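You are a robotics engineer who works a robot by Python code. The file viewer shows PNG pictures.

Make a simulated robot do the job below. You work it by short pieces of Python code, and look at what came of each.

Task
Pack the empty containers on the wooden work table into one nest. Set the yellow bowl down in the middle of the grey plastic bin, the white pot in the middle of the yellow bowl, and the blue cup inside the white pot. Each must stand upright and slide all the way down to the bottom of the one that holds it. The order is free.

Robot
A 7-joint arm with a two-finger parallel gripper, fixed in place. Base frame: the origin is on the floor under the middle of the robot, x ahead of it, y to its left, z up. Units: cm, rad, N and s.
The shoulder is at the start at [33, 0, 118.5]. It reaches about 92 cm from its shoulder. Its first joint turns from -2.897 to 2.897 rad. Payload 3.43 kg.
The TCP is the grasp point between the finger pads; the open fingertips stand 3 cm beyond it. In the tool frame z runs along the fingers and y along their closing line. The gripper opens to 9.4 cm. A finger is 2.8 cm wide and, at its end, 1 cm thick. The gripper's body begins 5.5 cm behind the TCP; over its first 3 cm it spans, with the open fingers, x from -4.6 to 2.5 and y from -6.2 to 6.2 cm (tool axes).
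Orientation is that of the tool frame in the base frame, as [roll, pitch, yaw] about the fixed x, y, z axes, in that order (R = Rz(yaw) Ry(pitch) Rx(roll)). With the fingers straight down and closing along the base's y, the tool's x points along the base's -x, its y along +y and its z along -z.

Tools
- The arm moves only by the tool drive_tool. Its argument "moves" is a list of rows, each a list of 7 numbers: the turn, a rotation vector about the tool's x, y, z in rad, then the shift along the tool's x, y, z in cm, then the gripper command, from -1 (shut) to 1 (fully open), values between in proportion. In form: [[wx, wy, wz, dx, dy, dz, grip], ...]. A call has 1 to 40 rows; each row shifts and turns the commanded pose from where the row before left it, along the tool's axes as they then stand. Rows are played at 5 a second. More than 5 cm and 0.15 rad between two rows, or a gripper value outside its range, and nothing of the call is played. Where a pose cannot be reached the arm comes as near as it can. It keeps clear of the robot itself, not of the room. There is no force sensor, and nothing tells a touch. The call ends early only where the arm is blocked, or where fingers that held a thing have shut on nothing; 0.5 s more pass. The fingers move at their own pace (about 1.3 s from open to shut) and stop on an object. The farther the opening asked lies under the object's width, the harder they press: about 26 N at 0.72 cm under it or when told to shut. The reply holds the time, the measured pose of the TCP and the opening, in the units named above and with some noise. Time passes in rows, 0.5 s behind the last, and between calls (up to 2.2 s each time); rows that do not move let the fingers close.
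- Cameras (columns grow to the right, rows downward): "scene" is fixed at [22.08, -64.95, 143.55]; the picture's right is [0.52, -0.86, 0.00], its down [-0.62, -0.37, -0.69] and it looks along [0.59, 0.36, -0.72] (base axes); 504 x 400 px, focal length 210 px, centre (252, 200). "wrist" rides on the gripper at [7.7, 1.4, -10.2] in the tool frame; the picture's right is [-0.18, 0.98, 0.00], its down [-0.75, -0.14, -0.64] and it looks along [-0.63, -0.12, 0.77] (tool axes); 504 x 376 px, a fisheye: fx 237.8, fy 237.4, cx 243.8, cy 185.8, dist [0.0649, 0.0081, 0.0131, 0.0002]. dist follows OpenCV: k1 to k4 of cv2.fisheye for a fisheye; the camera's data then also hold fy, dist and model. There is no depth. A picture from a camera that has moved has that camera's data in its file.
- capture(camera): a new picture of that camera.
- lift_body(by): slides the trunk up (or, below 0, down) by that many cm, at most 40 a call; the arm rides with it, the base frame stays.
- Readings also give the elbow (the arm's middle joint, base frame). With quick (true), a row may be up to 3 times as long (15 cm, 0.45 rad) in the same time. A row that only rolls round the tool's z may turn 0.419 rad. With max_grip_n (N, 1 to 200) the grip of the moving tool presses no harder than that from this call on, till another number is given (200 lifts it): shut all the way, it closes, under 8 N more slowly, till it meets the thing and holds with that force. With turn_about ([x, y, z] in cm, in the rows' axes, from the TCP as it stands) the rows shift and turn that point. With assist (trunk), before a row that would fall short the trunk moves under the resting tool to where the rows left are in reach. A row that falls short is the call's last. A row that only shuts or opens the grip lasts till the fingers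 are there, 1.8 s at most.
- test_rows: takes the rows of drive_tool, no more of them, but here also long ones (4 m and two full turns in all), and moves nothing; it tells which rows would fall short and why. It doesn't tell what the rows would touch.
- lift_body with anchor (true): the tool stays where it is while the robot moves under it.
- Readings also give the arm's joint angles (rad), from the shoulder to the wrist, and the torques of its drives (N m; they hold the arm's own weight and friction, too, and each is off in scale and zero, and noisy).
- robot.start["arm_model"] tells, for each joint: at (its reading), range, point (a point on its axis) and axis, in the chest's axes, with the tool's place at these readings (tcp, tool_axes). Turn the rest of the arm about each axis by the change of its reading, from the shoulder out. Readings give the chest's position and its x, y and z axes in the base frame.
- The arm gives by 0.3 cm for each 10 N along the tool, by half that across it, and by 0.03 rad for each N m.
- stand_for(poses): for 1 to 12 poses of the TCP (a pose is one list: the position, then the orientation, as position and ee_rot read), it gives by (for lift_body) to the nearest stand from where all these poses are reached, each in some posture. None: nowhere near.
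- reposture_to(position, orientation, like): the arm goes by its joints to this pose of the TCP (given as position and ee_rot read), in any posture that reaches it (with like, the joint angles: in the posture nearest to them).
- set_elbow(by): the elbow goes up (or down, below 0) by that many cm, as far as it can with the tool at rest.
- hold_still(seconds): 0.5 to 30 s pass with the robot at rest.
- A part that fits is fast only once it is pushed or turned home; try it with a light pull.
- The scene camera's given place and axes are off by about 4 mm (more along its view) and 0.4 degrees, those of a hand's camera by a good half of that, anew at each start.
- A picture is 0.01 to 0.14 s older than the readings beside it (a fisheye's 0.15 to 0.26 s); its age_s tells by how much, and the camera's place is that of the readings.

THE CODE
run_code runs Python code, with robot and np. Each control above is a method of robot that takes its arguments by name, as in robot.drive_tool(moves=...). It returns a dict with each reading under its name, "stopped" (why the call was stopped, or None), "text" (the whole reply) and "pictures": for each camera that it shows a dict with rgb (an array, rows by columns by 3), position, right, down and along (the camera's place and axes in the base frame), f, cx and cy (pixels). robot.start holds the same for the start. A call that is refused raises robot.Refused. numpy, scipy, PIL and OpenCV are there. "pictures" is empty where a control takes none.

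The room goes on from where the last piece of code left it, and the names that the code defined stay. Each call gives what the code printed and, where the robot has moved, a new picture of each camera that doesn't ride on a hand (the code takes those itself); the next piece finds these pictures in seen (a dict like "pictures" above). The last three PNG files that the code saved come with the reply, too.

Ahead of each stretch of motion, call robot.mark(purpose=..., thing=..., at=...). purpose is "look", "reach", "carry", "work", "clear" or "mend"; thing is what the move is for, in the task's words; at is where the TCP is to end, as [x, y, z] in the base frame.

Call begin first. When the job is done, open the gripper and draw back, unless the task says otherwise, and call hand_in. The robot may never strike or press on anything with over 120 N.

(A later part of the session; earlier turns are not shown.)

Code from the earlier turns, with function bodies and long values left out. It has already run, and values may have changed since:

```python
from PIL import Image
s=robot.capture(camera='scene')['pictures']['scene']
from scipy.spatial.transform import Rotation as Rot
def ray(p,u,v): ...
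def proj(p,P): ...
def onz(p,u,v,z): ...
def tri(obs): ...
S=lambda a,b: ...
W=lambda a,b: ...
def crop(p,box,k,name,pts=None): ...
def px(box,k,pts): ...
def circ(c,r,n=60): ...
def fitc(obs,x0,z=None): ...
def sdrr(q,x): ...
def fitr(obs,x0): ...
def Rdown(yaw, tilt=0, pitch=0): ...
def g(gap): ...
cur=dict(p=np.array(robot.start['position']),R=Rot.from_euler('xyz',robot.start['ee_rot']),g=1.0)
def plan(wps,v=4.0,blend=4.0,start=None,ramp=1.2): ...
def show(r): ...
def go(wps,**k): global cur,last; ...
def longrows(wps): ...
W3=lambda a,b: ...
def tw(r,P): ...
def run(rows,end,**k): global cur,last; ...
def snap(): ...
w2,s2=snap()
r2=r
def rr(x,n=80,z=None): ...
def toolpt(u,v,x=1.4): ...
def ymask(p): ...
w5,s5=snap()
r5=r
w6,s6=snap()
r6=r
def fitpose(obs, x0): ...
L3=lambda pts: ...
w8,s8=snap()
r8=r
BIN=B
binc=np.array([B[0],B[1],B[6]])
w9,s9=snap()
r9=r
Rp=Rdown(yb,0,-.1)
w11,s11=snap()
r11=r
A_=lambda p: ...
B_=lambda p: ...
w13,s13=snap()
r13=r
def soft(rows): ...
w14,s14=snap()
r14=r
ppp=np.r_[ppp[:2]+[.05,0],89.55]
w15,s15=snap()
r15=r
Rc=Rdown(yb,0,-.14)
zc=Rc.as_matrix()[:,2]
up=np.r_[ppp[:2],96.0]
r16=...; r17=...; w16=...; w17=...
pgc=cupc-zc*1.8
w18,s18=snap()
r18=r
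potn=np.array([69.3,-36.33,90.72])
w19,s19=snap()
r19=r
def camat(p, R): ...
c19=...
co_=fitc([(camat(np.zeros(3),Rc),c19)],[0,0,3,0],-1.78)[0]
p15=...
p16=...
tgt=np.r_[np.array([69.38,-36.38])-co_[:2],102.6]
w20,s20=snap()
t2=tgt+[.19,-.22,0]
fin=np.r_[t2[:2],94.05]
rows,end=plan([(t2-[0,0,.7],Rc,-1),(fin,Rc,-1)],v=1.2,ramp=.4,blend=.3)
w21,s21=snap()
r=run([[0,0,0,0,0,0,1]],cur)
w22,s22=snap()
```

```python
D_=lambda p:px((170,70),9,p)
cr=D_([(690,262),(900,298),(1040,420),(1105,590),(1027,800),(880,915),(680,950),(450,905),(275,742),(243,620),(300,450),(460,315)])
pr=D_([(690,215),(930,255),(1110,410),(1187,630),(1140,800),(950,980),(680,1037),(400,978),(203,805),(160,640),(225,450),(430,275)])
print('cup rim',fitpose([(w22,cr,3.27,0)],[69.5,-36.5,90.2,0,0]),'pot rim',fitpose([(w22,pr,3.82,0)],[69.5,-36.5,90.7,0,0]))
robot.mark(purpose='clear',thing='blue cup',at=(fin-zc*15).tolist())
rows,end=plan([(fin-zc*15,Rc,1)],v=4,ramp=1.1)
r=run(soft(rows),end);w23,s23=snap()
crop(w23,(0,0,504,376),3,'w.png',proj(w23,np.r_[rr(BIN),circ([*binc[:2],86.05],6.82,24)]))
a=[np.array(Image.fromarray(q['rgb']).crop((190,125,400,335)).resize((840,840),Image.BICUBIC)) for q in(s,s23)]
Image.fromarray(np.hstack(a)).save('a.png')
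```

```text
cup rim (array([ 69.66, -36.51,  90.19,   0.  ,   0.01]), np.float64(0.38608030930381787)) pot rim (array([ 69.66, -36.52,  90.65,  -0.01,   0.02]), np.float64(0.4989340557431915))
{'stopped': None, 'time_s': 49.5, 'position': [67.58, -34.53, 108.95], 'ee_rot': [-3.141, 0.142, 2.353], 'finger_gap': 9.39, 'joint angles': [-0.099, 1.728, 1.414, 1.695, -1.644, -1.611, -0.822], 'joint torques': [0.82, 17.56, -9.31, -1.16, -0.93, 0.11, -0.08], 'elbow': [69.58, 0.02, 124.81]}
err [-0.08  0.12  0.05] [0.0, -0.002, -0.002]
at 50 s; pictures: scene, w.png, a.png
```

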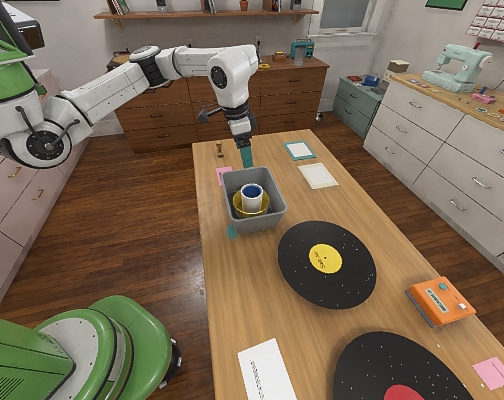

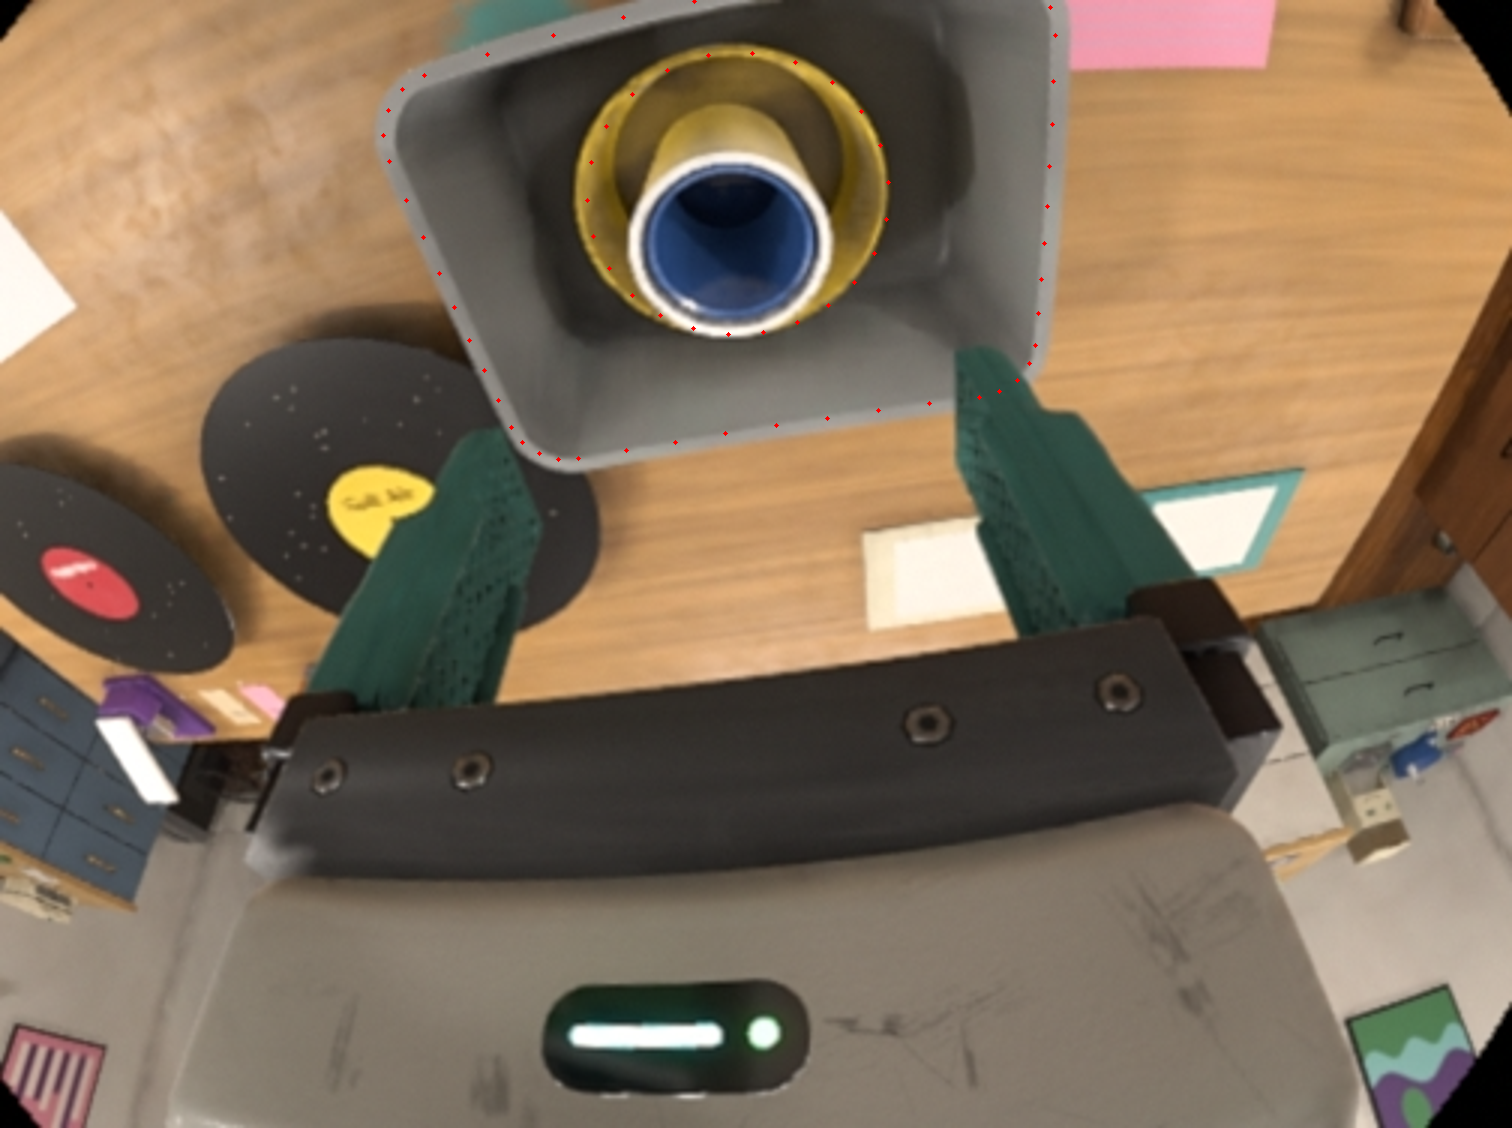

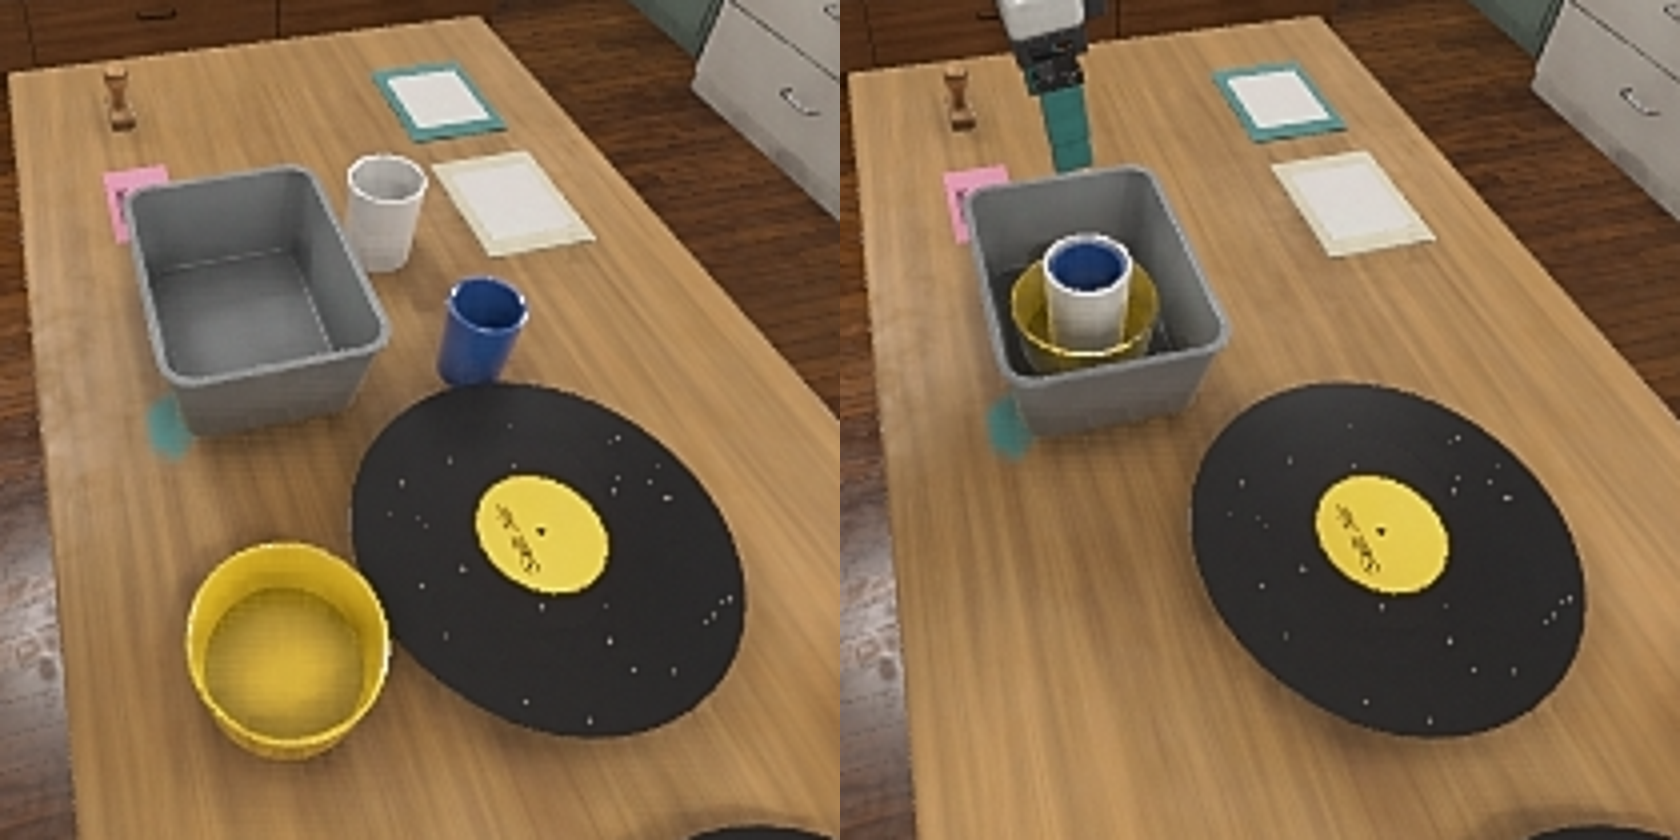

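Request:
hand_in()

```text
Handed in.
```

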